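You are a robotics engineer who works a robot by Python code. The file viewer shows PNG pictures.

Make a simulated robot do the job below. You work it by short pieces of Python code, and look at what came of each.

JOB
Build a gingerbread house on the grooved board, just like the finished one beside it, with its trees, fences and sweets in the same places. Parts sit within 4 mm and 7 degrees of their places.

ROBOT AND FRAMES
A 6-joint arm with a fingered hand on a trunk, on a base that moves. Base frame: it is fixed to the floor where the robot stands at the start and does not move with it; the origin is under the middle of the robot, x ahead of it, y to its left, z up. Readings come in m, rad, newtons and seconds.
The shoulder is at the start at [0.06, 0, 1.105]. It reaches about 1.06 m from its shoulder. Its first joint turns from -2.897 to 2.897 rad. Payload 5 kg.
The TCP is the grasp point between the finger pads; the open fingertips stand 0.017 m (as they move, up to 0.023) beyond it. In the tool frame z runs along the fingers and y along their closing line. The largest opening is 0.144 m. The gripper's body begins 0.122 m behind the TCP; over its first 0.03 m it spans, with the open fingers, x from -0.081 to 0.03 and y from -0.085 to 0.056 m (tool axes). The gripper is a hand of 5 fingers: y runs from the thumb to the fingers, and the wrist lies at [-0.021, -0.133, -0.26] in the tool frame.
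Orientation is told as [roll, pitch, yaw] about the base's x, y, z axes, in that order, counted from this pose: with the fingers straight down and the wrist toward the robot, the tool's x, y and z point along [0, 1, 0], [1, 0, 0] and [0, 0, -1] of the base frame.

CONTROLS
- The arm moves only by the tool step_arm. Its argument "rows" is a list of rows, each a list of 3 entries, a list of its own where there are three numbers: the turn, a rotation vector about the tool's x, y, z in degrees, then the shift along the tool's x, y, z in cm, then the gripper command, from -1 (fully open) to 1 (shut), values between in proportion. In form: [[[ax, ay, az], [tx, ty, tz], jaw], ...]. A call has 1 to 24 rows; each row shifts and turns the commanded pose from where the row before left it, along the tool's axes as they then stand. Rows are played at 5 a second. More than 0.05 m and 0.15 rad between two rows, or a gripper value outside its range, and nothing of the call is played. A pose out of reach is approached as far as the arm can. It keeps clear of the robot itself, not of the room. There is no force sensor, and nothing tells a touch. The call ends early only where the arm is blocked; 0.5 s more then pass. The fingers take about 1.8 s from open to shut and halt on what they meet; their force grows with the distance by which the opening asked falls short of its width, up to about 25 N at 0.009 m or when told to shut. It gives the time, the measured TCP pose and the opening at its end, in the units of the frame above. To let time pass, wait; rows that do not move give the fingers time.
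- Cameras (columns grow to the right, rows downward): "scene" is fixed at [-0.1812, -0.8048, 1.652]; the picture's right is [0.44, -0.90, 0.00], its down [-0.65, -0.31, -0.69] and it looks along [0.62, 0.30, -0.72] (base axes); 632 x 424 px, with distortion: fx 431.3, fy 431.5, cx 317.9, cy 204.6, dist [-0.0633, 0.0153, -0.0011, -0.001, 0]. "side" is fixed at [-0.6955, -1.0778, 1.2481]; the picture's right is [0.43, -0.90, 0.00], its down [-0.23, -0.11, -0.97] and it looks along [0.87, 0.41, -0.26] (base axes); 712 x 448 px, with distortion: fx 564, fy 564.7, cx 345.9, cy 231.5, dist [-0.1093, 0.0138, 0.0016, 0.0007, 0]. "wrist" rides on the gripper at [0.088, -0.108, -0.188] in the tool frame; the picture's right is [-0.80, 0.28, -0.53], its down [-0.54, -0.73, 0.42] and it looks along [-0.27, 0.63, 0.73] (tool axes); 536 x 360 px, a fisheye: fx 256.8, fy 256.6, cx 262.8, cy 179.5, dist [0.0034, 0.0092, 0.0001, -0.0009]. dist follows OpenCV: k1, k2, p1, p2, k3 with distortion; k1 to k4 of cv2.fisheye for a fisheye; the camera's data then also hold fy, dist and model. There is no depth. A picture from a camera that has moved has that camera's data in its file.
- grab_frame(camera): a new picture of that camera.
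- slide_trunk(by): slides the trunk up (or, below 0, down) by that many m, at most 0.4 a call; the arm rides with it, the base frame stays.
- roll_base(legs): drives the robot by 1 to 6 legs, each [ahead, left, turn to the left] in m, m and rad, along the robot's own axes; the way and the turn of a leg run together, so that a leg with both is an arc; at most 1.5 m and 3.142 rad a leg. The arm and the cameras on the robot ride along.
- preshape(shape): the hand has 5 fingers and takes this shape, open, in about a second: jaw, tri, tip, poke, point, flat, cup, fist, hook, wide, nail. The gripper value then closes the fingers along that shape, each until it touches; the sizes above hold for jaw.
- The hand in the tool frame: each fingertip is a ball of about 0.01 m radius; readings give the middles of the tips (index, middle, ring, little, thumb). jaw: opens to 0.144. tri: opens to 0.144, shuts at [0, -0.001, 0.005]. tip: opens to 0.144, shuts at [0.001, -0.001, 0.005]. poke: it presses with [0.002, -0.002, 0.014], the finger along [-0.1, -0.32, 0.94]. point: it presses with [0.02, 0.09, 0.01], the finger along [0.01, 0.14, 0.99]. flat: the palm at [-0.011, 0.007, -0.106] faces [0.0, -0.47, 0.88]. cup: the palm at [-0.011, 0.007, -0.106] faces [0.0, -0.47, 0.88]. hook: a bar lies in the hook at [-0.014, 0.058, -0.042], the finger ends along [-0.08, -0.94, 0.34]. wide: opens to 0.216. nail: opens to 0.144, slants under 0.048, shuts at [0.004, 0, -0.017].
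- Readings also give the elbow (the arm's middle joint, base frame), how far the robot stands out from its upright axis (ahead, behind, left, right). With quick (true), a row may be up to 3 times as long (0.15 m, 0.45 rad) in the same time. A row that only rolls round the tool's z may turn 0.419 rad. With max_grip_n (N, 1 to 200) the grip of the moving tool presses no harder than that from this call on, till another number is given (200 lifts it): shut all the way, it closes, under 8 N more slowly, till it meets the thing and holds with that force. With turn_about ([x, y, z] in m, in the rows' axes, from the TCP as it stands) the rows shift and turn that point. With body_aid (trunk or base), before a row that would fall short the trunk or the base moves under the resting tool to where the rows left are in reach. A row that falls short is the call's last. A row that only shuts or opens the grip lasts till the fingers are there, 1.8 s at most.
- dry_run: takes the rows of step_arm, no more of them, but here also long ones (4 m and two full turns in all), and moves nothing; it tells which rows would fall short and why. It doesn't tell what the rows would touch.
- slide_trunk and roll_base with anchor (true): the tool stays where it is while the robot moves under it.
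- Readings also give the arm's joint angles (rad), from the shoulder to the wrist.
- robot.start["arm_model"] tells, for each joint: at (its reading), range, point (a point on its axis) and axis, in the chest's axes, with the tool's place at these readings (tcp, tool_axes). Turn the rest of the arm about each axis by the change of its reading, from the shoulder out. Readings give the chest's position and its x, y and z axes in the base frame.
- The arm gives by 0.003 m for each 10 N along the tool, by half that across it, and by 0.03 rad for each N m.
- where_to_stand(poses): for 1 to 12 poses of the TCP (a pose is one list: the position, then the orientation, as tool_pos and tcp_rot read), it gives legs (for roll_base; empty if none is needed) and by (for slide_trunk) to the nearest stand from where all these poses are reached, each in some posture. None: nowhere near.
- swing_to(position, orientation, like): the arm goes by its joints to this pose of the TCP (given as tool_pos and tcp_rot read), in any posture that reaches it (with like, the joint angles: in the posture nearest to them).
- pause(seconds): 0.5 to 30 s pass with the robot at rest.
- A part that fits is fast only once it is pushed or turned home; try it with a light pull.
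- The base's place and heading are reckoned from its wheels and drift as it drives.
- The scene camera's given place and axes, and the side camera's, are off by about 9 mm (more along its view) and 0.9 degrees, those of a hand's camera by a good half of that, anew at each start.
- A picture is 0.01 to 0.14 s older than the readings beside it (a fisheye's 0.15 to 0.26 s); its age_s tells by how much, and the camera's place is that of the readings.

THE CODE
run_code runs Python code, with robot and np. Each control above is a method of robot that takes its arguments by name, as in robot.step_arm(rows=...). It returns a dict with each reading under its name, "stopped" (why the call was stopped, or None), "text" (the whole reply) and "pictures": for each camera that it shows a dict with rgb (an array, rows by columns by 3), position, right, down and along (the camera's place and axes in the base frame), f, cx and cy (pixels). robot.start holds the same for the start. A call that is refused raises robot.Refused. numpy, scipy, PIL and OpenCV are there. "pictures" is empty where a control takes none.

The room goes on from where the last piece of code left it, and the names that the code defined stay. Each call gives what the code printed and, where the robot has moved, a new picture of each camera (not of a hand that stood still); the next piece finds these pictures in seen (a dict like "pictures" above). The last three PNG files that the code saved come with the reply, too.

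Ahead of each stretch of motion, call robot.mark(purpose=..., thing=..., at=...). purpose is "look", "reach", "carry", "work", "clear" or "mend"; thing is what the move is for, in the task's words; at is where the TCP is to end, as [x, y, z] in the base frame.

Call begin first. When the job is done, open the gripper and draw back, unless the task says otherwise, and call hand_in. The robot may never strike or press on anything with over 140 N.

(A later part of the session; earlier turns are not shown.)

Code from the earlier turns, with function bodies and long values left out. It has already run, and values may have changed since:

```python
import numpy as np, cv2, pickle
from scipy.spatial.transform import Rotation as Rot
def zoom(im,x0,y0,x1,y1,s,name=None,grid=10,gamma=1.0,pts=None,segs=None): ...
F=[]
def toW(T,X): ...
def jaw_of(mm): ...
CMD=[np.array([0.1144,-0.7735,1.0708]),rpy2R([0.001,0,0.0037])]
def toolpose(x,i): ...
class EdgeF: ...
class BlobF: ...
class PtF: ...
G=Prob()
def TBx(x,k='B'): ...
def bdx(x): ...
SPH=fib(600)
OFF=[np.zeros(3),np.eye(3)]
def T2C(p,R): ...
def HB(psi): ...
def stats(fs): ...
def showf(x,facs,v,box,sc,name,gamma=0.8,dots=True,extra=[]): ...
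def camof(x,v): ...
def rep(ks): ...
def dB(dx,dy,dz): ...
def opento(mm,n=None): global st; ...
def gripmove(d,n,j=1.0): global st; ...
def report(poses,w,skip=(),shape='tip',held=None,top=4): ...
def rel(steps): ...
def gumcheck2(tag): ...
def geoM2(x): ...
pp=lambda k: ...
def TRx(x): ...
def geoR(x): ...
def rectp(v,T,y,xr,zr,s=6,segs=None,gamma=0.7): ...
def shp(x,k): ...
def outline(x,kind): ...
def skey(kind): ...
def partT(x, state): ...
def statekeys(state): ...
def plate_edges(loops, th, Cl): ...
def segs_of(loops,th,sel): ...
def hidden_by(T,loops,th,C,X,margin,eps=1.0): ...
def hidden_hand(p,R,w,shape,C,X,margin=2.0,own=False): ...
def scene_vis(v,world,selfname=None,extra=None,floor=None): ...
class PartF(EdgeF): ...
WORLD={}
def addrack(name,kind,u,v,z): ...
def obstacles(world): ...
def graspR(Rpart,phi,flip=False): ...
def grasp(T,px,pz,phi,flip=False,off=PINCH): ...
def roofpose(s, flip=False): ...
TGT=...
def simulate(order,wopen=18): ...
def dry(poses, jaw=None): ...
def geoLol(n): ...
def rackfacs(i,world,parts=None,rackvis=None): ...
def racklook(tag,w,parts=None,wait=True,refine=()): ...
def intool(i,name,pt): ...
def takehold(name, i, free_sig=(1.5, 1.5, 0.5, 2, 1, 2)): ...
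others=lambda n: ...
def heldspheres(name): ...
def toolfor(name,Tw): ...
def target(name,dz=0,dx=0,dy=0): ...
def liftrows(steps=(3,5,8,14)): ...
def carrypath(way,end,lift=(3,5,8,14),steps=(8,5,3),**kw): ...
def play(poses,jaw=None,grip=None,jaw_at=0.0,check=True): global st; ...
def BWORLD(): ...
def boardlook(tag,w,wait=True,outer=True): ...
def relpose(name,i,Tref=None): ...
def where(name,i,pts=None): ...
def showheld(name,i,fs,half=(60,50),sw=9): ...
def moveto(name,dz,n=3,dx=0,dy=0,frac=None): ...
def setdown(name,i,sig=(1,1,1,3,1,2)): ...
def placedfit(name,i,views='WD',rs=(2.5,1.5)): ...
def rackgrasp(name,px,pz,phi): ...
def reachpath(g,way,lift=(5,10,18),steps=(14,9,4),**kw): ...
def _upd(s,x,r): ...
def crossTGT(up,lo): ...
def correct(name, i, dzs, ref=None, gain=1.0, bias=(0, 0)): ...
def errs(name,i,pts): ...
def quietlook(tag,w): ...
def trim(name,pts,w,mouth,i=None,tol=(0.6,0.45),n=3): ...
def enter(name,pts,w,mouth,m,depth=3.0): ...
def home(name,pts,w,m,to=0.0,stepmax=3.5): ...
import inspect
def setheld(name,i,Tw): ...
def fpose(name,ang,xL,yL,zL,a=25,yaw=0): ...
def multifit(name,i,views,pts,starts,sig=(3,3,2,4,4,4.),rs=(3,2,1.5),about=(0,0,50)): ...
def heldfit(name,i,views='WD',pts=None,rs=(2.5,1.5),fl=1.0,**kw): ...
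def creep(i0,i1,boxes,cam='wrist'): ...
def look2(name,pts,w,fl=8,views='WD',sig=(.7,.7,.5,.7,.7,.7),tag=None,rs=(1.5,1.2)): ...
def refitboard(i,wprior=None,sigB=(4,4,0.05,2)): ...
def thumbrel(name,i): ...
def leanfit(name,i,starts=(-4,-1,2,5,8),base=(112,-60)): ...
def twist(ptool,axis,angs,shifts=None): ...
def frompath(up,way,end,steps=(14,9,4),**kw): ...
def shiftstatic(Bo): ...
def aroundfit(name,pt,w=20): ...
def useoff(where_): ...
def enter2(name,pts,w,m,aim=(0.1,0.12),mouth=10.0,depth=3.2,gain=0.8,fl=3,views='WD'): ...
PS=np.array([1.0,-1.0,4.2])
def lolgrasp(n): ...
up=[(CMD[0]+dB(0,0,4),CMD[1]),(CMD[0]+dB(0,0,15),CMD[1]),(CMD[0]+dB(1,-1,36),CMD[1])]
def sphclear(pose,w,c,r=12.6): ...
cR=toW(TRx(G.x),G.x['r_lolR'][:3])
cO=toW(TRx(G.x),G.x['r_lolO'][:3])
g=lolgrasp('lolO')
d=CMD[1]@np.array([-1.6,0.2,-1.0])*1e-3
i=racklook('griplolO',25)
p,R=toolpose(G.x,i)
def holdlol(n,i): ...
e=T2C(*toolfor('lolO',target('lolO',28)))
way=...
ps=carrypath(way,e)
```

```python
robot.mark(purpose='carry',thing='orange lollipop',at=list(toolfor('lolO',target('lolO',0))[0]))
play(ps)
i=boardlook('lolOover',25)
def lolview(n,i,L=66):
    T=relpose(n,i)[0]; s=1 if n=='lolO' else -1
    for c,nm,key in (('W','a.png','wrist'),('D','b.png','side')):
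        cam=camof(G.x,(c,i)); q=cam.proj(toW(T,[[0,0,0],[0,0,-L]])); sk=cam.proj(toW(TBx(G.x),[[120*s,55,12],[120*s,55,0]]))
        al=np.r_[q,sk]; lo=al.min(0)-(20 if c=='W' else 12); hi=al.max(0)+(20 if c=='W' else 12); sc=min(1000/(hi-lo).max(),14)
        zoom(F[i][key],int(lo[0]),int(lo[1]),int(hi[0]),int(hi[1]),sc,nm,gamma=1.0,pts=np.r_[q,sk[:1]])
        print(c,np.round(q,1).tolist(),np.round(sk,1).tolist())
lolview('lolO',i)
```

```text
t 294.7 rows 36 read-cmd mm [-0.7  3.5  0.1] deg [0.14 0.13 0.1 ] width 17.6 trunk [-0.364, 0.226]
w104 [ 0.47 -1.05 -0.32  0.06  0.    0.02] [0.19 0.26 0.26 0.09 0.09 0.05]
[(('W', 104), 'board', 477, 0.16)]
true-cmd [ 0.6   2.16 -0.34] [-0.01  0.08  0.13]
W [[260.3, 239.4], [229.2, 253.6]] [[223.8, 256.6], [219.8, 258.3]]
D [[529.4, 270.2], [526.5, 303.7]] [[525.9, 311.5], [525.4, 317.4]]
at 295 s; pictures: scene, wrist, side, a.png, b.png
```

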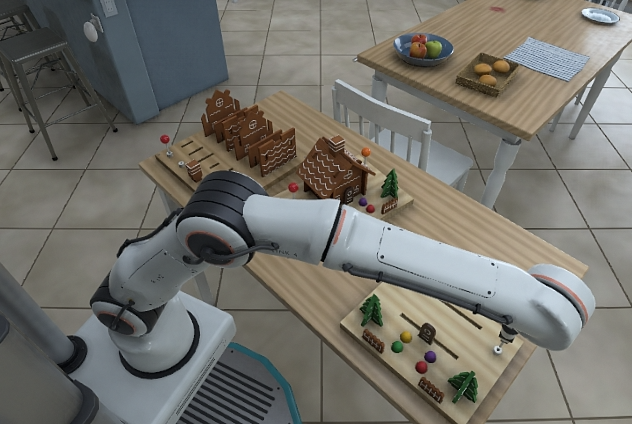

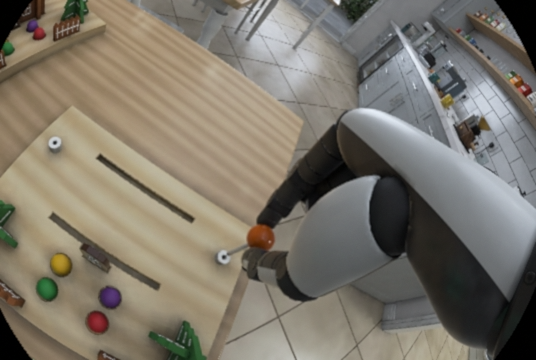

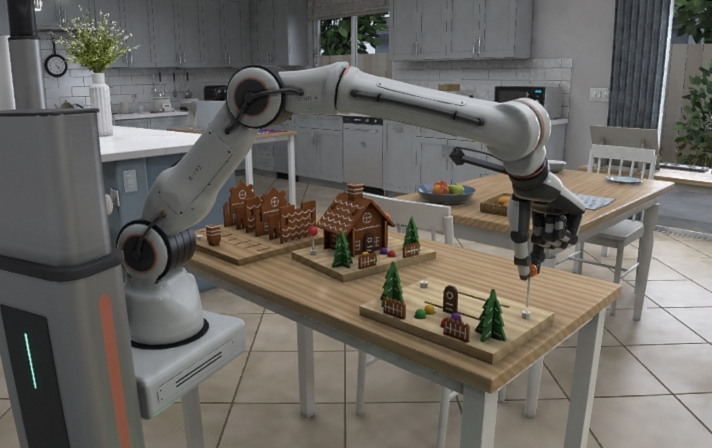

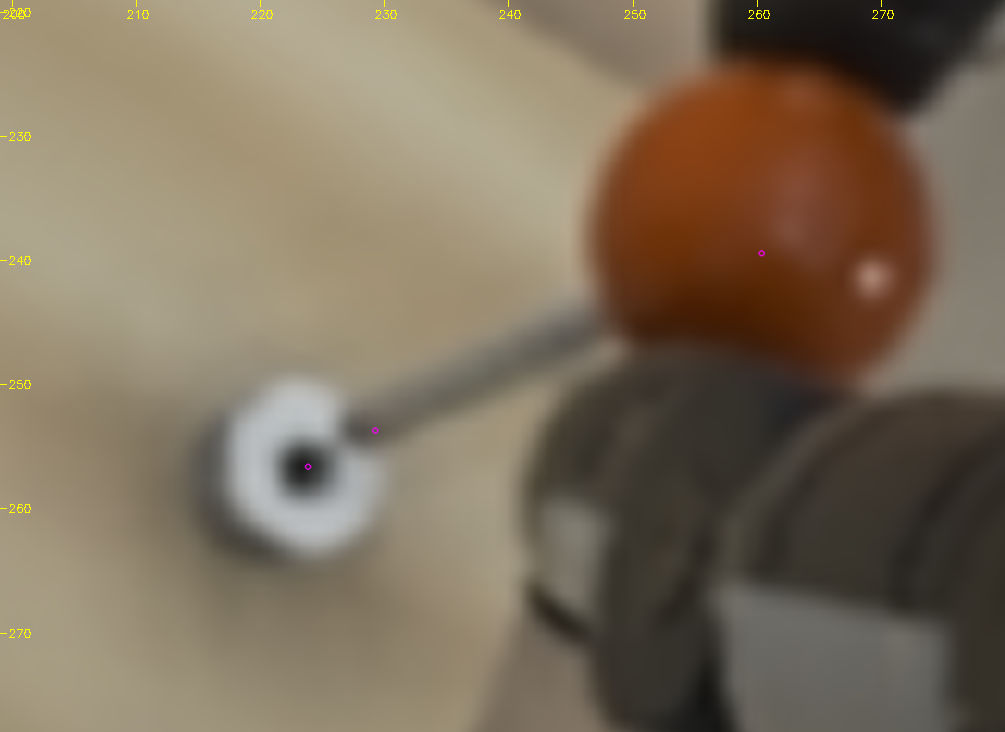

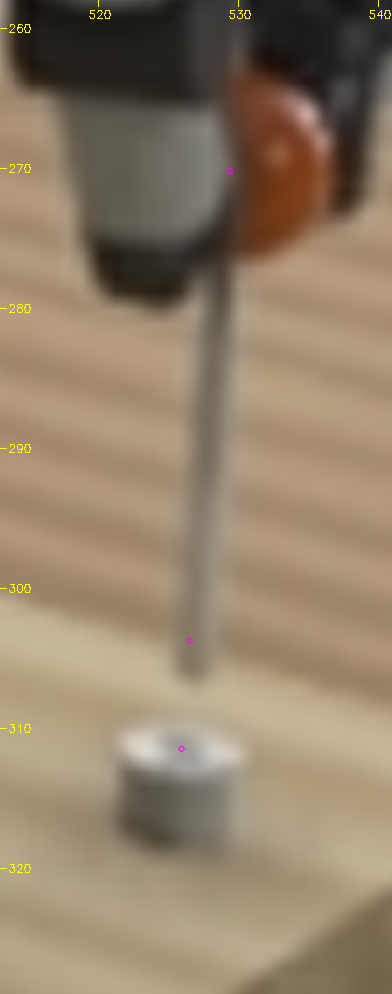

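```python
from scipy.ndimage import map_coordinates
from scipy.optimize import least_squares
def chroma(im):
    a=np.asarray(im,np.float64); return (a[...,2]-a[...,0])/(a.sum(2)/3+10)
def centreline(im,q0,q1,ts,hw,ch=None):
    ch=chroma(im) if ch is None else ch; d=(q1-q0); L=np.linalg.norm(d); d=d/L; n=np.array([-d[1],d[0]]); out=[]
    for t in ts:
        c=q0+(q1-q0)*t; off=0
        for it in range(3):
            s=np.linspace(-hw,hw,41)+off
            pr=np.mean([map_coordinates(ch,[(c[1]+d[1]*a+n[1]*s),(c[0]+d[0]*a+n[0]*s)],order=1) for a in (-1,0,1)],0)
            bg=np.interp(s,[s[2],s[-3]],[pr[:5].mean(),pr[-5:].mean()]); y=pr-bg; y=np.clip(y-0.3*y.max(),0,None); off=(y*s).sum()/y.sum()
        out.append(np.r_[c+n*off,off,(pr-bg).max()])
    return np.array(out),n
def darkblob(im,q,r=3.2):
    a=np.asarray(im,np.float64).mean(2); c=np.array(q,float)
    for it in range(5):
        xs,ys=np.meshgrid(np.linspace(-r,r,25),np.linspace(-r,r,25)); m=xs**2+ys**2<=r*r
        v=map_coordinates(a,[c[1]+ys[m],c[0]+xs[m]],order=3); w=np.clip((v.max()+v.min())/2-v,0,None); c=c+np.array([(w*xs[m]).sum(),(w*ys[m]).sum()])/w.sum()
    return c
LL=72.0
def lolfit(n,i,tW=(0.42,0.5,0.58,0.66,0.72),tD=(0.35,0.45,0.55,0.65,0.75,0.85,0.93),show=True,views='WD'):
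    k='h_'+n; s=1 if n=='lolO' else -1; W=BWORLD()
    geo=lambda x:partT(x,WORLD[n][1][:3]+(i,))[0]+SPH*x['lol'][0]*1e-3
    fb=BlobF(('W',i),[k,'lol'],geo,scene_vis(('W',i),{kk:w for kk,w in W.items() if kk!=n and isinstance(w[0],str)}),name=n)
    G.pr[k]=(G.x[k].copy(),np.array([1,1,.6,.01,.01,.01])); G.solve([fb],free=[k],rs=(2.5,1.5),it=2); c0=G.x[k][:3].copy()
    obs=[]
    for c,key,ts,hw in (('W','wrist',tW,5.0),('D','side',tD,4.0)):
        if c not in views: continue
        cam=camof(G.x,(c,i)); T=relpose(n,i)[0]; q=cam.proj(toW(T,[[0,0,0],[0,0,-LL]]))
        o,nn=centreline(F[i][key],q[0],q[1],ts,hw); obs.append((cam,o,nn)); 
        if show: print(c,np.round(o[:,2],2),np.round(o[:,3],2))
    def res(v):
        G.x[k][:3]=v[:3]; G.x[k][3:5]=v[3:]; T=relpose(n,i)[0]; r=[]
        for cam,o,nn in obs:
            q=cam.proj(toW(T,[[0,0,-10],[0,0,-LL]])); d=(q[1]-q[0])/np.linalg.norm(q[1]-q[0]); r+=list(((o[:,:2]-q[0])@np.array([-d[1],d[0]]))/0.15)
        return np.r_[r,(v[:3]-c0)/[.3,.3,.3],(v[3:]-a0)/3]
    a0=G.x[k][3:5].copy(); sol=least_squares(res,np.r_[c0,a0],loss='soft_l1'); res(sol.x)
    E=errs(n,i,[[0,0,-LL],[0,0,0]]); print(i,n,'h',np.round(G.x[k],2),'tip',np.round(E[0],2),'head',np.round(E[1],2),'rms',np.round(np.sqrt(np.mean(sol.fun**2)),2),len(fb.res(G.x)))
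    return E
E=lolfit('lolO',i)
# the hole as each camera sees it, against the model
for k in (66,67,79,80,81,84,104):
    cam=camof(G.x,('W',k))
    if k<73: continue
    q=cam.proj(toW(TBx(G.x),[[120,55,12]]))[0]; print(k,np.round(darkblob(F[k]['wrist'],q)-q,2))
cam=camof(G.x,('D',i)); q=cam.proj(toW(TBx(G.x),[[120,55,12],[120,55,0]])); o,nn=centreline(F[i]['side'],q[0],q[1],(0.1,0.4,0.7),8.0); print(np.round(o,2),nn)
```

```text
W [1.3  0.14 0.36 0.41 0.5 ] [0.04 0.13 0.13 0.14 0.13]
D [-0.47 -0.58 -0.81 -0.7  -0.63 -0.87 -1.09] [0.13 0.14 0.12 0.15 0.15 0.13 0.1 ]
104 lolO h [ 0.91 -0.86  4.44  1.79 -0.77  0.  ] tip [ 0.18  3.45 27.53] head [-0.82  1.29 27.49] rms 1.77 18
79 [-0.25  0.26]
80 [-0.01  0.17]
81 [-0.05  0.09]
84 [-0.37  0.19]
104 [-0.29  0.14]
[[526.23 312.08  -0.35   0.24]
 [526.8  313.92  -1.08   0.2 ]
 [527.25 315.74  -1.69   0.15]] [-0.9961 -0.0888]
at 295 s; pictures: none, as the robot has not moved
```

```python
im=np.asarray(F[i]['side'],float)
np.set_printoptions(linewidth=200)
for y in (284,290,296,302,305,311,312,315):
    print(y,[ (c,np.round(im[y,519:534,k]).astype(int).tolist()) for k,c in enumerate('RGB')])
G.x['h_lolO'][3:5]=0; T=relpose('lolO',i)[0]; print(cam.proj(toW(TBx(G.x),[[120,55,z] for z in (65,53,41,29,24,12,5)])))
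```

```text
284 [('R', [170, 173, 176, 178, 180, 181, 182, 179, 152, 117, 133, 168, 173, 171, 170]), ('G', [145, 148, 150, 153, 154, 156, 158, 157, 137, 107, 123, 151, 152, 148, 145]), ('B', [117, 121, 123, 126, 127, 127, 130, 133, 118, 93, 108, 131, 125, 118, 116])]
290 [('R', [165, 167, 170, 173, 175, 178, 179, 172, 136, 120, 151, 173, 174, 172, 169]), ('G', [140, 143, 146, 149, 151, 153, 156, 152, 122, 110, 138, 154, 151, 147, 145]), ('B', [111, 114, 117, 120, 122, 125, 129, 128, 103, 95, 121, 130, 123, 118, 115])]
296 [('R', [160, 159, 159, 159, 160, 164, 166, 154, 137, 148, 168, 175, 178, 177, 175]), ('G', [135, 134, 134, 134, 136, 141, 144, 139, 126, 138, 153, 155, 154, 152, 150]), ('B', [107, 106, 106, 106, 108, 113, 120, 118, 110, 122, 133, 130, 127, 124, 122])]
302 [('R', [165, 161, 157, 155, 154, 154, 151, 139, 134, 155, 162, 167, 172, 175, 174]), ('G', [145, 140, 135, 132, 131, 131, 132, 123, 123, 142, 144, 144, 147, 150, 150]), ('B', [114, 110, 106, 102, 101, 103, 106, 101, 104, 123, 121, 118, 119, 122, 121])]
305 [('R', [199, 198, 196, 196, 195, 192, 176, 139, 134, 154, 165, 160, 157, 155, 154]), ('G', [184, 183, 180, 180, 179, 176, 161, 126, 123, 141, 148, 140, 135, 133, 131]), ('B', [151, 151, 150, 149, 148, 146, 134, 103, 102, 118, 121, 110, 105, 103, 102])]
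311 [('R', [181, 177, 175, 202, 216, 203, 170, 163, 178, 200, 200, 190, 181, 183, 186]), ('G', [164, 161, 159, 191, 209, 197, 166, 159, 174, 194, 190, 177, 164, 165, 169]), ('B', [134, 132, 135, 173, 197, 188, 158, 151, 165, 183, 175, 155, 137, 135, 138])]
312 [('R', [181, 177, 167, 172, 202, 202, 177, 161, 168, 198, 209, 199, 175, 174, 178]), ('G', [165, 162, 154, 163, 196, 198, 175, 160, 167, 196, 203, 189, 159, 156, 159]), ('B', [137, 136, 132, 147, 186, 192, 170, 156, 162, 189, 192, 171, 134, 126, 128])]
315 [('R', [161, 159, 146, 108, 94, 91, 94, 104, 113, 121, 138, 164, 172, 175, 178]), ('G', [145, 145, 134, 99, 87, 85, 90, 101, 110, 117, 133, 154, 158, 158, 160]), ('B', [119, 120, 114, 83, 74, 74, 79, 91, 100, 107, 120, 136, 133, 130, 130])]
[[528.2504 284.86  ]
 [527.7282 290.9494]
 [527.2047 296.999 ]
 [526.6801 303.0089]
 [526.4612 305.5012]
 [525.9351 311.4547]
 [525.6278 314.9091]]
at 295 s; pictures: none, as the robot has not moved
```

```python
from scipy.ndimage import gaussian_filter1d
def edges_across(im,q0,q1,ts,hw,offs=(-1,0,1)):
    a=np.asarray(im,np.float64)[...,1]; d=(q1-q0); d=d/np.linalg.norm(d); n=np.array([-d[1],d[0]]); out=[]
    s=np.arange(-hw,hw+1e-6,0.05)
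    for t in ts:
        c=q0+(q1-q0)*t
        pr=np.mean([map_coordinates(a,[(c[1]+d[1]*o+n[1]*s),(c[0]+d[0]*o+n[0]*s)],order=3) for o in offs],0)
        g=gaussian_filter1d(np.gradient(pr,s),6); k0=np.argmin(g); k1=np.argmax(g)   # into the dark, out of the dark (along n)
        out.append(np.r_[c,s[k0],s[k1],g[k0],g[k1]])
    return np.array(out),n
RS=2.5
def lolfit(n,i,tW=(0.5,0.56,0.62,0.68,0.74),tD=(0.4,0.5,0.6,0.7,0.8,0.88,0.94),show=True,views='WD',hw=(5,3.5),sa=3.0):
    k='h_'+n; W=BWORLD()
    geo=lambda x:partT(x,WORLD[n][1][:3]+(i,))[0]+SPH*x['lol'][0]*1e-3
    fb=BlobF(('W',i),[k,'lol'],geo,scene_vis(('W',i),{kk:w for kk,w in W.items() if kk!=n and isinstance(w[0],str)}),name=n)
    G.pr[k]=(G.x[k].copy(),np.array([1,1,.6,.01,.01,.01])); G.solve([fb],free=[k],rs=(2.5,1.5),it=2); c0=G.x[k][:3].copy()
    obs=[]
    for c,key,ts,h_ in (('W','wrist',tW,hw[0]),('D','side',tD,hw[1])):
        if c not in views: continue
        cam=camof(G.x,(c,i)); T=relpose(n,i)[0]; q=cam.proj(toW(T,[[0,0,0],[0,0,-LL]]))
        o,nn=edges_across(F[i][key],q[0],q[1],ts,h_)
        if c=='W': off=(o[:,2]+o[:,3])/2
        else: off=o[:,3]-RS*1e-3*564/((T[0]-cam.C)@cam.R[:,2])     # n points to the picture's left: the dark side's edge
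        obs.append((cam,o[:,:2]+off[:,None]*nn))
        if show: print(c,'off',np.round(off,2),'width',np.round(o[:,3]-o[:,2],1),'grad',np.round(o[:,4]),np.round(o[:,5]))
    def res(v):
        G.x[k][:3]=v[:3]; G.x[k][3:5]=v[3:]; T=relpose(n,i)[0]; r=[]
        for cam,o in obs:
            q=cam.proj(toW(T,[[0,0,-10],[0,0,-LL]])); d=(q[1]-q[0])/np.linalg.norm(q[1]-q[0]); r+=list(((o-q[0])@np.array([-d[1],d[0]]))/0.15)
        return np.r_[r,(v[:3]-c0)/[.3,.3,.3],(v[3:]-a0)/sa]
    a0=G.x[k][3:5].copy(); sol=least_squares(res,np.r_[c0,a0],loss='soft_l1'); res(sol.x)
    E=errs(n,i,[[0,0,-LL],[0,0,0]]); print(i,n,'h',np.round(G.x[k],2),'tip',np.round(E[0],2),'head',np.round(E[1],2),'rms',np.round(np.sqrt(np.mean(sol.fun**2)),2),len(fb.res(G.x)))
    return E
print(np.round(camof(G.x,('D',i)).R,2))
E=lolfit('lolO',i); E=lolfit('lolO',i); lolview('lolO',i,72)
```

```text
[[ 0.43 -0.24  0.87]
 [-0.9  -0.11  0.42]
 [-0.01 -0.97 -0.26]]
W off [-3.38 -3.63 -0.48 -0.48 -0.53] width [-2.8 -2.7  3.9  3.9  3.7] grad [-16. -16. -20. -22. -24.] [24. 23. 15. 12. 14.]
D off [-0.38 -0.28 -0.43 -0.48 -0.48 -0.43 -0.48] width [2.  2.  2.  1.7 1.7 1.8 1.9] grad [-32. -27. -27. -18. -19. -18. -17.] [31. 27. 22. 17. 15. 11. 24.]
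104 lolO h [ 0.45 -1.07  4.44  0.26 -0.39  0.  ] tip [ 0.16  1.32 27.49] head [-0.36  1.08 27.48] rms 6.68 18
W off [-3.23 -3.55 -0.38 -0.38 -0.4 ] width [-2.6 -2.9  3.9  3.9  3.8] grad [-16. -16. -20. -22. -24.] [24. 25. 15. 13. 13.]
D off [-0.23 -0.13 -0.23 -0.23 -0.18 -0.13 -0.13] width [2.  1.9 2.  1.8 1.7 1.8 1.9] grad [-32. -27. -27. -18. -19. -19. -17.] [31. 27. 22. 17. 15. 11. 24.]
104 lolO h [ 0.41 -1.04  4.47  0.23 -0.31  0.  ] tip [ 0.12  1.32 27.46] head [-0.32  1.12 27.46] rms 6.61 18
W [[260.7, 238.8], [227.7, 254.1]] [[223.8, 256.6], [219.8, 258.3]]
D [[529.6, 270.1], [526.7, 306.6]] [[525.9, 311.5], [525.4, 317.4]]
at 295 s; pictures: a.png, b.png
```

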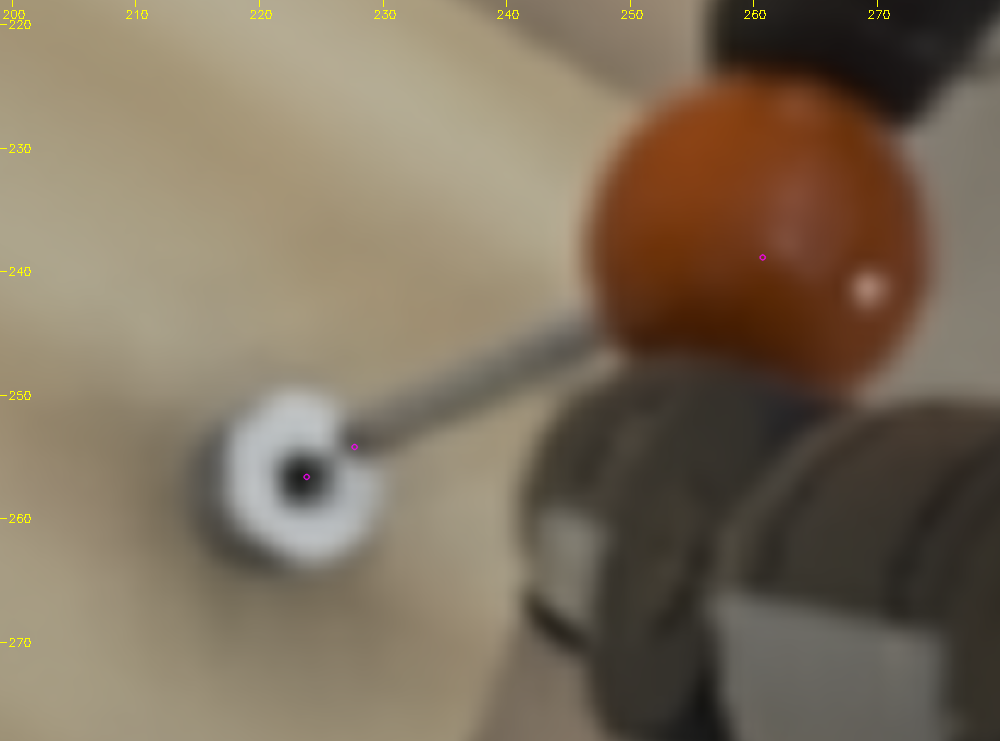

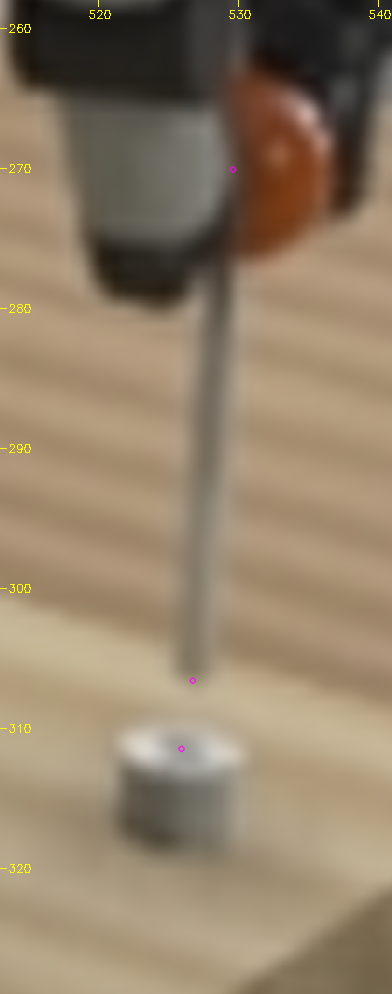

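```python
RS=2.0
TW=(0.62,0.67,0.72,0.77,0.82)
E=lolfit('lolO',i,tW=TW,hw=(3.5,3)); E=lolfit('lolO',i,tW=TW,hw=(3.5,3))
cam=camof(G.x,('D',i)); q=cam.proj(toW(TBx(G.x),[[120,55,12],[120,55,0]])); o,nn=edges_across(F[i]['side'],q[0],q[1],(0.45,0.6,0.75),6.5,offs=(0,)); print(np.round(o[:,2:4],2), 8e-3*564/((toW(TBx(G.x),[120,55,6])-cam.C)@cam.R[:,2]))
```

```text
W off [-0.4  -0.4  -0.45 -0.4  -0.25] width [3.9 4.  3.8 3.6 3.7] grad [-20. -22. -23. -25. -24.] [15. 13. 13. 14. 14.]
D off [-0.    0.15 -0.   -0.    0.05  0.1   0.1 ] width [2.  2.  2.  1.7 1.7 1.8 2. ] grad [-32. -27. -26. -18. -19. -18. -17.] [31. 27. 22. 17. 15. 11. 24.]
104 lolO h [ 0.83 -0.95  4.52 -0.25 -0.37  0.  ] tip [-0.24  0.81 27.41] head [-0.74  1.21 27.41] rms 0.39 18
W off [-0.15 -0.13 -0.18 -0.1   0.1 ] width [3.9 3.9 3.8 3.6 3.7] grad [-20. -22. -23. -25. -24.] [15. 13. 13. 14. 14.]
D off [-0.    0.1  -0.05 -0.05 -0.05 -0.   -0.  ] width [2.1 2.  2.  1.8 1.7 1.8 2. ] grad [-32. -27. -26. -18. -19. -18. -17.] [31. 27. 21. 17. 15. 11. 25.]
104 lolO h [ 0.85 -0.96  4.48 -0.22 -0.38  0.  ] tip [-0.24  0.83 27.45] head [-0.76  1.2  27.45] rms 0.41 18
[[-3.6   4.2 ]
 [-3.7   4.1 ]
 [-3.8   4.15]] 4.313863865516382
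at 295 s; pictures: none, as the robot has not moved
```

```python
rel([(0.35,-0.65,-3.5),(0.35,-0.65,-6.5),(0.35,-0.65,-7.9)])
i=quietlook('lolOlow',25)
TW2=(0.6,0.64,0.68,0.72)
E=lolfit('lolO',i,tW=TW2,hw=(3.5,3),sa=0.5); lolview('lolO',i,72)
```

```text
t 296.1 rows 3 read-cmd mm [ 0.6  1.6 -1.6] deg [0.03 0.17 0.1 ] width 17.6 trunk [-0.364, 0.226]
W off [ 0.02 -0.    0.07 -0.1 ] width [4.1 4.4 4.4 4.1] grad [-17. -17. -18. -19.] [15. 13. 12. 10.]
D off [ 0.15  0.15 -0.15 -0.1   0.1  -0.15 -0.1 ] width [2.3 2.  1.9 1.8 2.1 2.6 2.7] grad [-27. -21. -24. -14. -13. -38. -40.] [27. 19. 16. 11. 18. 33. 36.]
105 lolO h [ 1.06 -0.88  4.49 -0.13 -0.56  0.  ] tip [ 0.77  0.51 17.98] head [ 0.07  0.81 17.98] rms 0.58 18
W [[260.1, 238.3], [227.3, 254.2]] [[226.6, 254.3], [222.4, 256.2]]
D [[529.3, 275.1], [526.4, 311.5]] [[525.9, 311.5], [525.4, 317.4]]
at 297 s; pictures: scene, wrist, side, a.png, b.png
```

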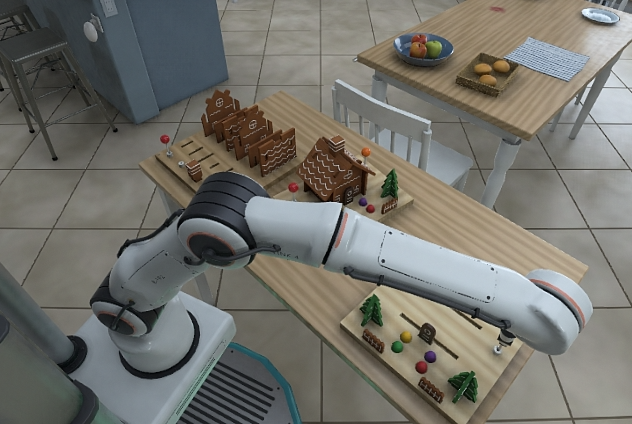

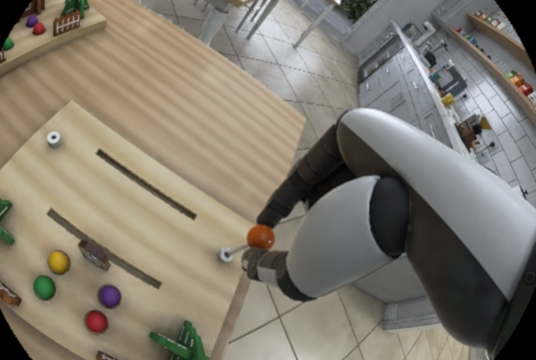

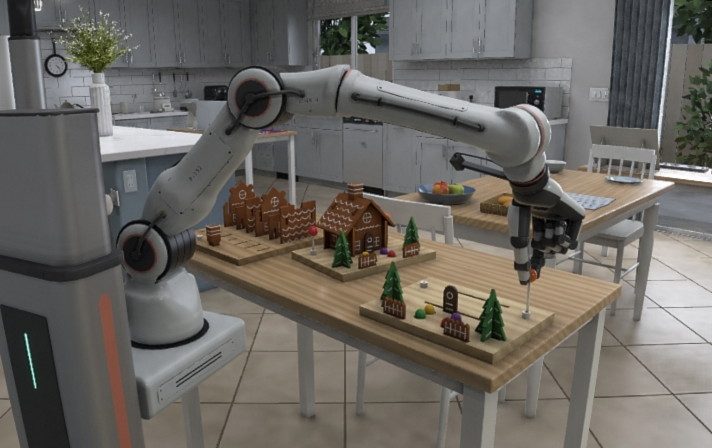

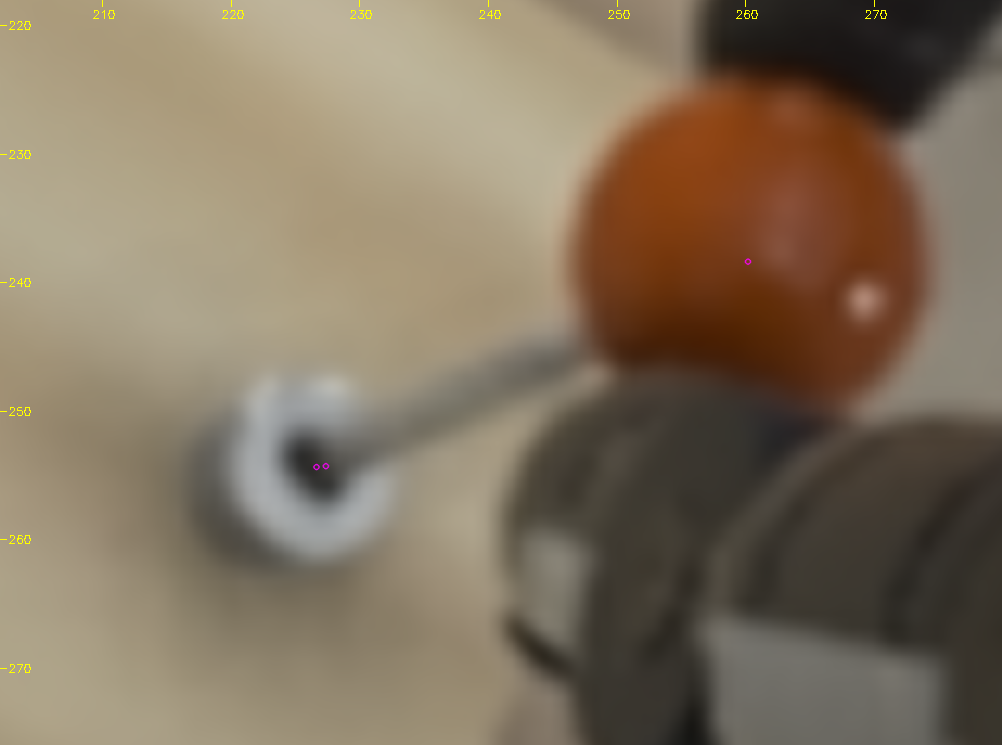

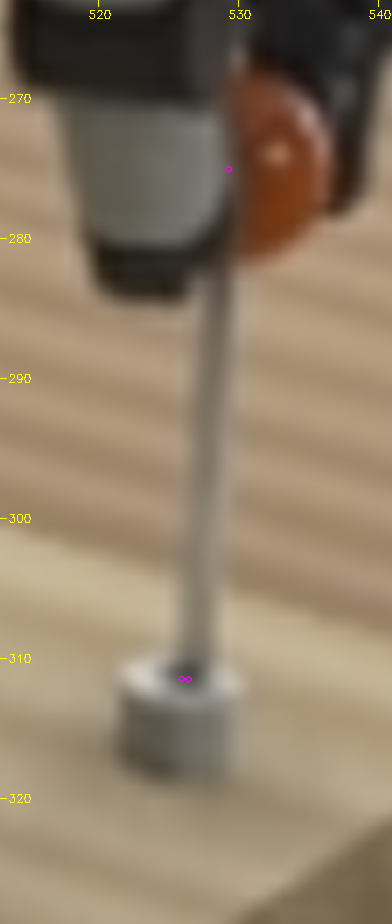

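```python
rel([(-0.7,-0.5,-0.6),(-0.7,-0.5,-2.0),(-0.7,-0.5,-4.0)])
i=quietlook('lolOin',25)
E=lolfit('lolO',i,tW=(0.6,0.64,0.68),tD=(0.4,0.5,0.6,0.7,0.8,0.86),hw=(3.5,3),sa=1.0); lolview('lolO',i,72)
```

```text
t 297.5 rows 3 read-cmd mm [-1.3  1.2 -1.7] deg [0.1  0.02 0.1 ] width 17.6 trunk [-0.364, 0.226]
W off [ 0.12  0.05 -0.  ] width [4.  4.  3.9] grad [-18. -18. -17.] [18. 16. 14.]
D off [0.2  0.25 0.25 0.25 0.1  0.05] width [2.  1.9 1.8 1.8 2.2 2.2] grad [-27. -25. -22. -12. -29. -37.] [24. 23. 19. 10. 33. 30.]
106 lolO h [ 1.25 -0.91  4.46 -0.29 -0.55  0.  ] tip [ 0.39 -0.91 13.57] head [-0.23 -0.4  13.56] rms 0.48 18
W [[260.0, 238.2], [227.1, 254.3]] [[228.7, 252.7], [224.4, 254.7]]
D [[528.7, 277.4], [525.7, 313.8]] [[525.9, 311.5], [525.4, 317.4]]
at 298 s; pictures: scene, wrist, side, a.png, b.png
```

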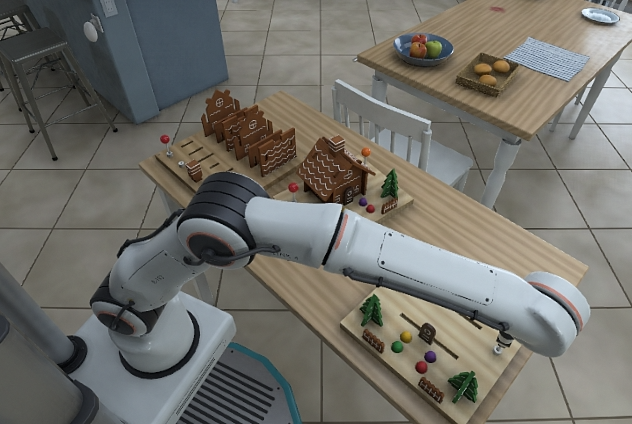

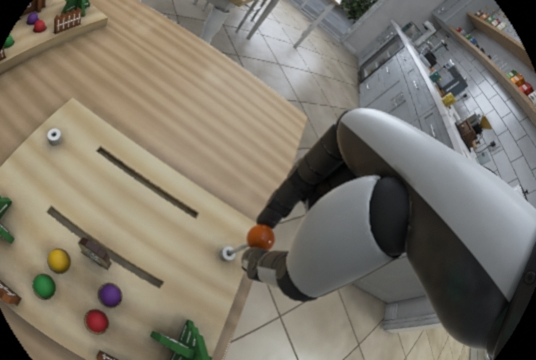

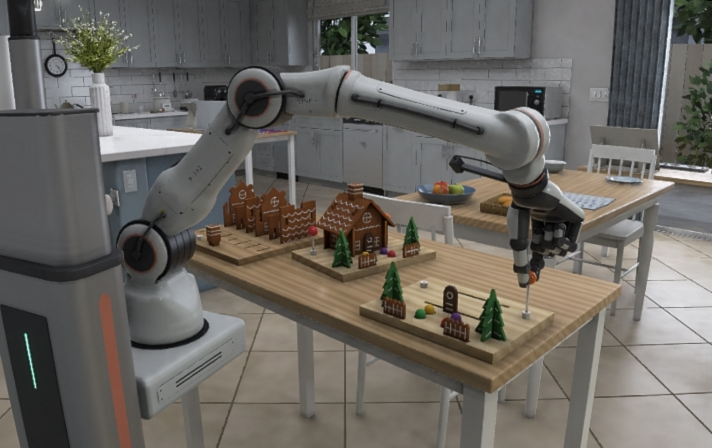

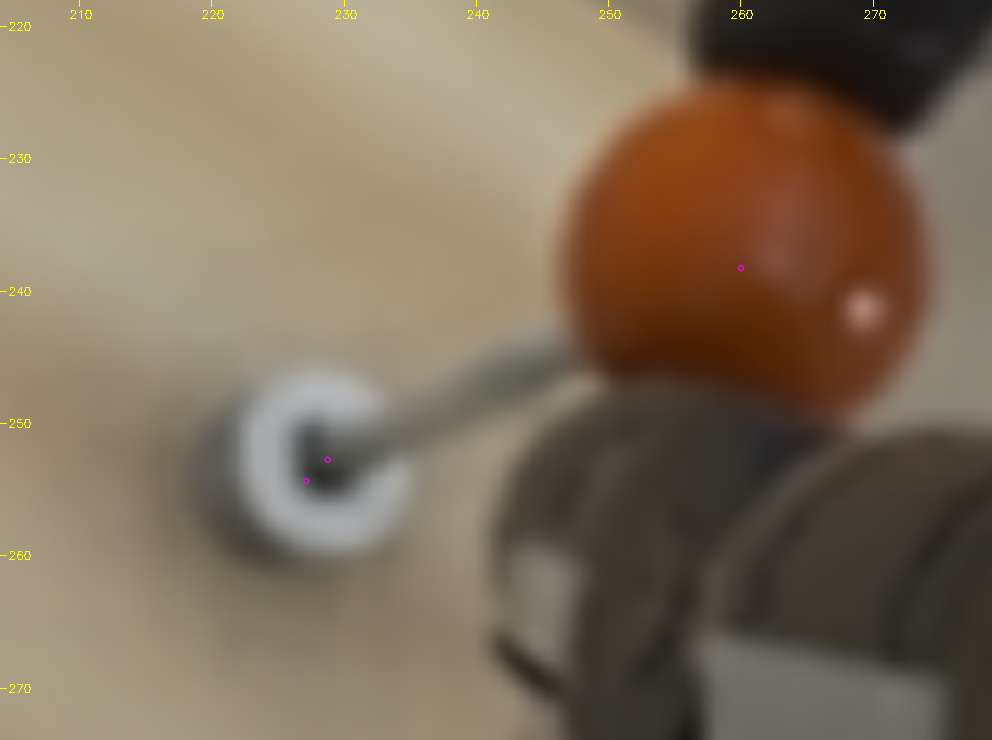

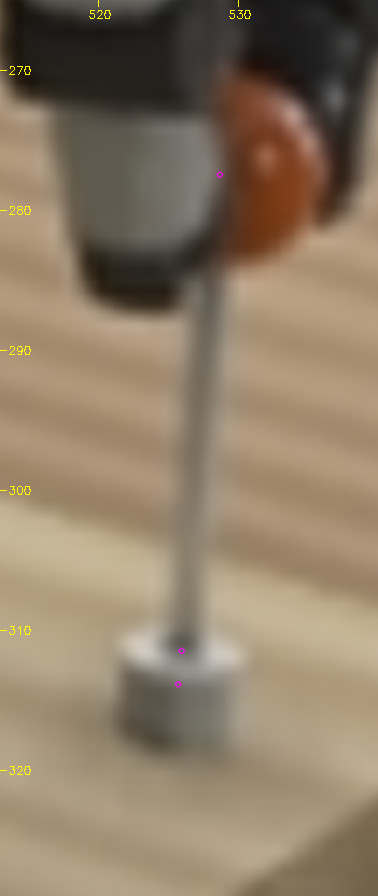

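```python
rel([(-0.1,0.55,z) for z in (-3.5,-7.5,-11,-13)])
i=quietlook('lolOhome',25)
E=lolfit('lolO',i,tD=(0.4,0.5,0.6,0.66),hw=(3.5,3),sa=1.0,views='D')
def lolplaced(n,i,views='WD'):
    k='b_'+n; W=BWORLD(); geo=lambda x:toW(TBx(x),x[k][:3]+SPH*x['lol'][0])
    fs=[BlobF((c,i),[k,'lol','B'],geo,scene_vis((c,i),{kk:w for kk,w in W.items() if kk!=n and isinstance(w[0],str)}),name=n) for c in views]
    G.solve(fs,free=[k],rs=(4,2.5,1.5),it=2); rep([k]); stats(fs); return fs
if E[1][2]<3:
    setdown('lolO',i,sig=(2,2,3,.01,.01,.01)); G.x['b_lolO'][3:]=0; G.pr['b_lolO']=(G.x['b_lolO'].copy(),G.pr['b_lolO'][1])
    robot.mark(purpose='clear',thing='orange lollipop',at=list(CMD[0]))
    opento(38)
    i=quietlook('lolOrel',38); fs=lolplaced('lolO',i); showf(G.x,fs,('W',i),(215,205,300,280),10,'a.png',gamma=0.9); showf(G.x,fs,('D',i),(505,260,555,325),12,'b.png',gamma=0.9)
```

```text
t 299.2 rows 4 read-cmd mm [-0.9  1.4 -0.8] deg [0.14 0.13 0.1 ] width 17.6 trunk [-0.364, 0.226]
D off [0.26 0.16 0.11 0.06] width [1.8 1.9 1.9 2.2] grad [-28. -22. -17. -37.] [22. 17. 26. 36.]
107 lolO h [ 1.17 -0.67  4.38 -0.35 -0.43  0.  ] tip [-0.33  0.55  2.42] head [-0.88  1.18  2.41] rms 0.42 19
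t 301.2 width 38.8 None
b_lolO [119.83  55.25  62.49   0.     0.     0.  ] [0.19 0.26 0.38 0.01 0.01 0.01]
[(('W', 108), 'lolO', 21, 0.2), (('D', 108), 'lolO', 11, 0.25)]
at 302 s; pictures: scene, wrist, side, a.png, b.png
```

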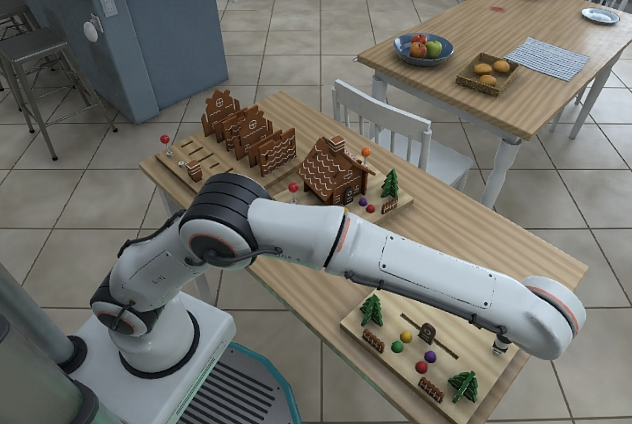

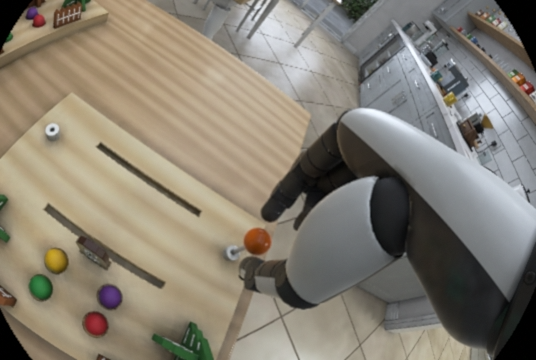

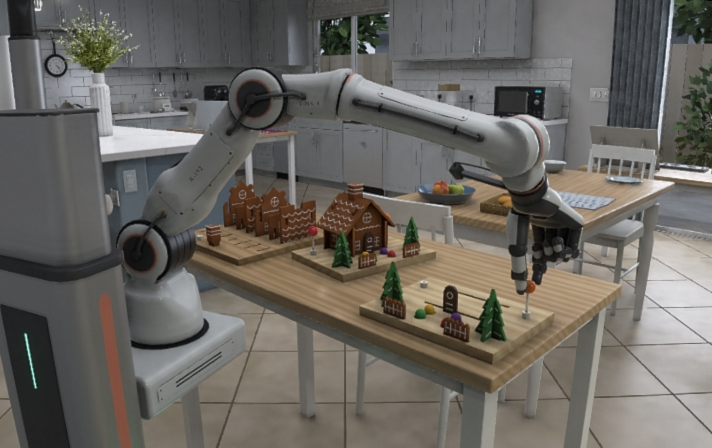

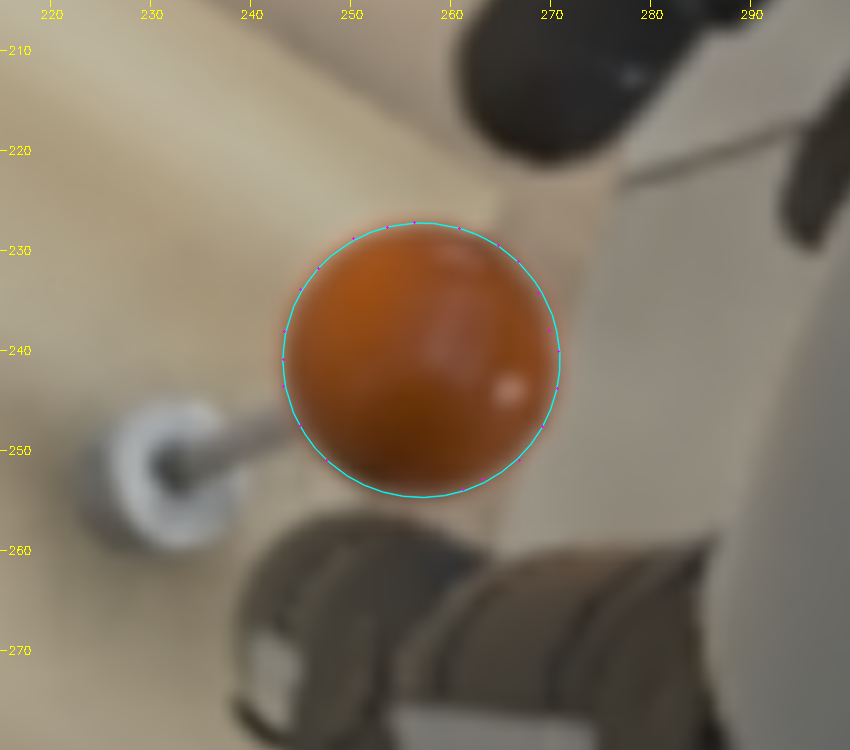

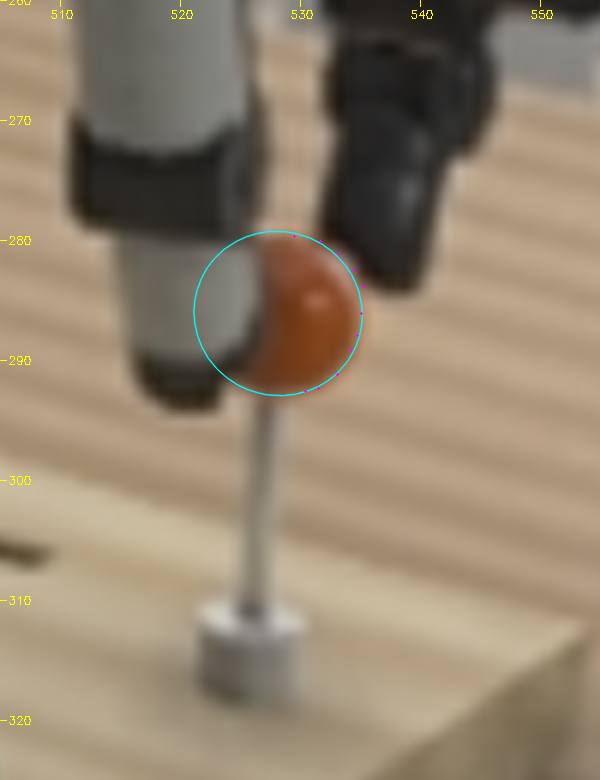

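```python
TGT['lolO']=(np.array([120,55,62.5]),np.eye(3)); TGT['lolR']=(np.array([-120,55,62.5]),np.eye(3))
OBS=obstacles(WORLD); OFF[0]=np.array([0.3,2.0,-3.0])*1e-3; OFF[1]=np.eye(3)
g=lolgrasp('lolR')
up=[(CMD[0]+dB(0,0,5),CMD[1]),(CMD[0]+dB(0,0,18),CMD[1]),(CMD[0]+dB(0,0,38),CMD[1])]
way=[(CMD[0]+[0.015,0.035,0.075],HB(3)),(np.array([0.45,-0.66,1.0]),HB(27)),(np.array([0.50,-0.41,1.04]),HB(55)),(np.array([0.52,-0.16,1.0]),HB(83)),(g[0]+[0,-0.008,0.06],g[1])]
ps=frompath(up,way,T2C(*g)); report(ps,38,top=4)
if dry(ps):
    robot.mark(purpose='reach',thing='red lollipop',at=list(g[0]))
    play(ps)
    i=racklook('aroundlolR',38)
    p,R=toolpose(G.x,i); e=R.T@(cR-p)*1e3-PS; print(np.round(e,2)); stats(F[i]['facs'])
    showf(G.x,F[i]['facs'],('W',i),(130,130,380,360),4,'a.png',gamma=0.7)
```

```text
31 rows err 0.0 smin 0.084 step 0.11 q [-0.43  0.18  0.    1.86  0.46  0.88 -1.46] [(8.1, 'lolO', 'thumb', 0), (9.0, 'lolR', 'index', 87), (50.1, 'sock1', 'thumb', 0), (52.9, 'rack', 'thumb', 92)]
every row is in reach
t 309.8 rows 31 read-cmd mm [ 1.   2.1 -5.4] deg [ 0.02 -0.13  0.1 ] width 38.2 trunk [-0.364, 0.226]
w109 [-0.52 -0.38 -0.18 -0.23 -0.24  0.19] [0.27 0.23 0.49 0.12 0.12 0.06]
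true-cmd [ 1.36  2.51 -4.7 ] [-0.23 -0.29  0.32]
[ 0.86 -0.81 -1.71]
[(('W', 109), 'W1', 146, 0.39), (('W', 109), 'G1', 45, 1.22), (('W', 109), 'rack', 80, 0.28), (('W', 109), 'lolR', 24, 0.62)]
at 310 s; pictures: scene, wrist, side, a.png
```

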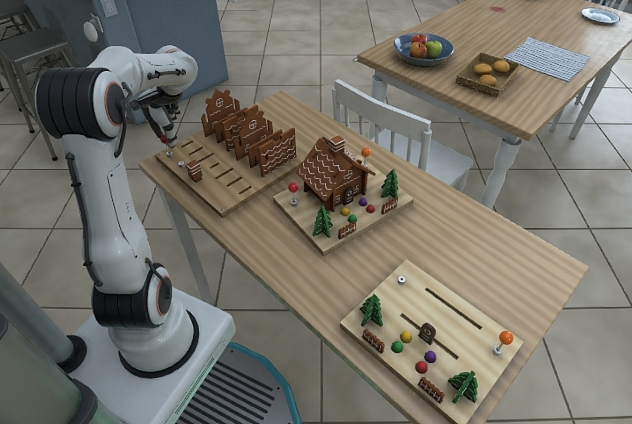

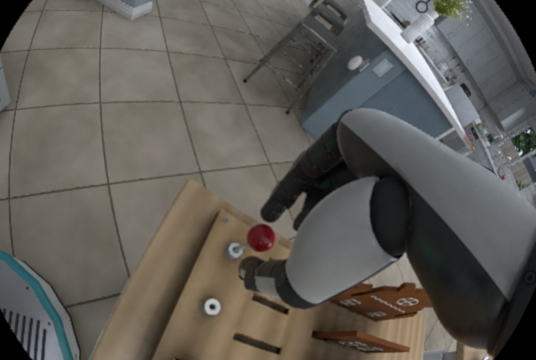

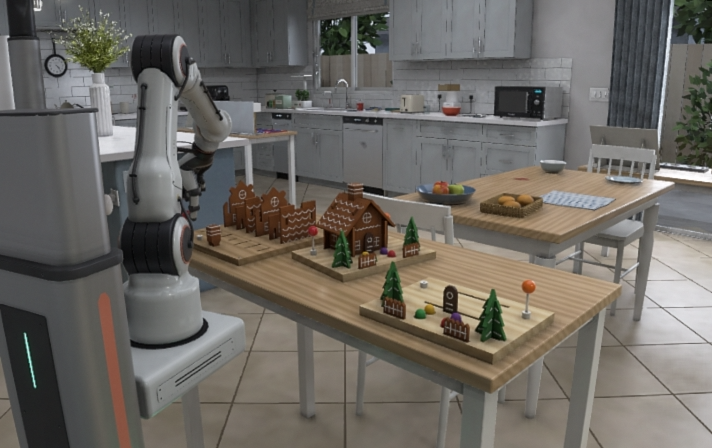

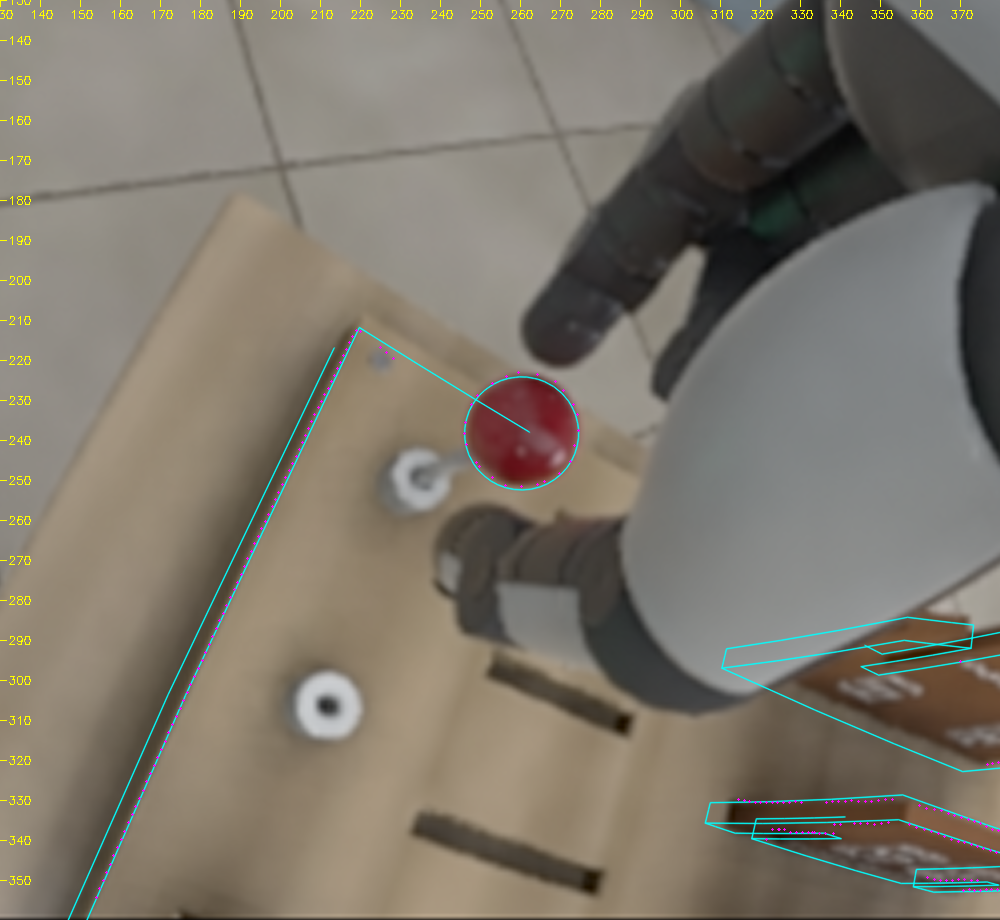

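```python
OFFS={'R':np.array([1.0,2.2,-4.0])*1e-3,'B':np.array([0.4,1.9,-0.7])*1e-3}
def useoff(w_): OFF[0]=OFFS[w_].copy(); OFF[1]=np.eye(3)
d=CMD[1]@np.array([0.7,-0.3,-1.4])*1e-3
gripmove(d,8)
i=racklook('griplolR',25)
p,R=toolpose(G.x,i); print(np.round(R.T@(cR-p)*1e3,2))
showf(G.x,F[i]['facs'],('W',i),(215,200,305,280),11,'a.png',gamma=0.7)
holdlol('lolR',i)
OBS=obstacles(WORLD); useoff('B')
e=T2C(*toolfor('lolR',target('lolR',32)))
way=[(CMD[0]+[0,-0.005,0.11],CMD[1]),(np.array([0.50,-0.22,1.04]),HB(75)),(np.array([0.50,-0.41,1.075]),HB(50)),(np.array([0.445,-0.62,1.04]),HB(20)),(e[0]+[0.008,0.022,0.05],HB(3)@(HB(0).T@e[1]))]
ps=carrypath(way,e); report(ps,25,held=heldspheres('lolR'),top=7); dry(ps); print(e[0])
```

```text
t 312.0 width 21.1 None tips [[1.4, 17.5, 6.5], [-12.4, -4.9, -75.2], [-0.1, -23.7, 5.1]] read-cmd [ 1.5  1.7 -3.9]
w110 [-0.34  0.51  0.01 -0.17 -0.16  0.06] [0.25 0.23 0.44 0.12 0.11 0.06]
true-cmd [ 0.96  2.93 -3.51] [-0.27 -0.18  0.19]
[ 0.65 -1.77  5.1 ]
31 rows err 0.0 smin 0.098 step 0.1 q [ 1.1   0.06  0.    1.92  0.39  0.91 -1.38] [(0.7, 'rack', 'held', 0), (17.6, 'sock-1', 'held', 92), (18.4, 'table', 'held', 0), (29.6, 'board', 'held', 92), (73.4, 'chim', 'held', 27), (73.5, 'mtree-1', 'held', 62), (73.9, 'mtreeX-1', 'held', 62)]
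every row is in reach
[ 0.4055 -0.7342  0.9212]
at 312 s; pictures: scene, wrist, side, a.png
```

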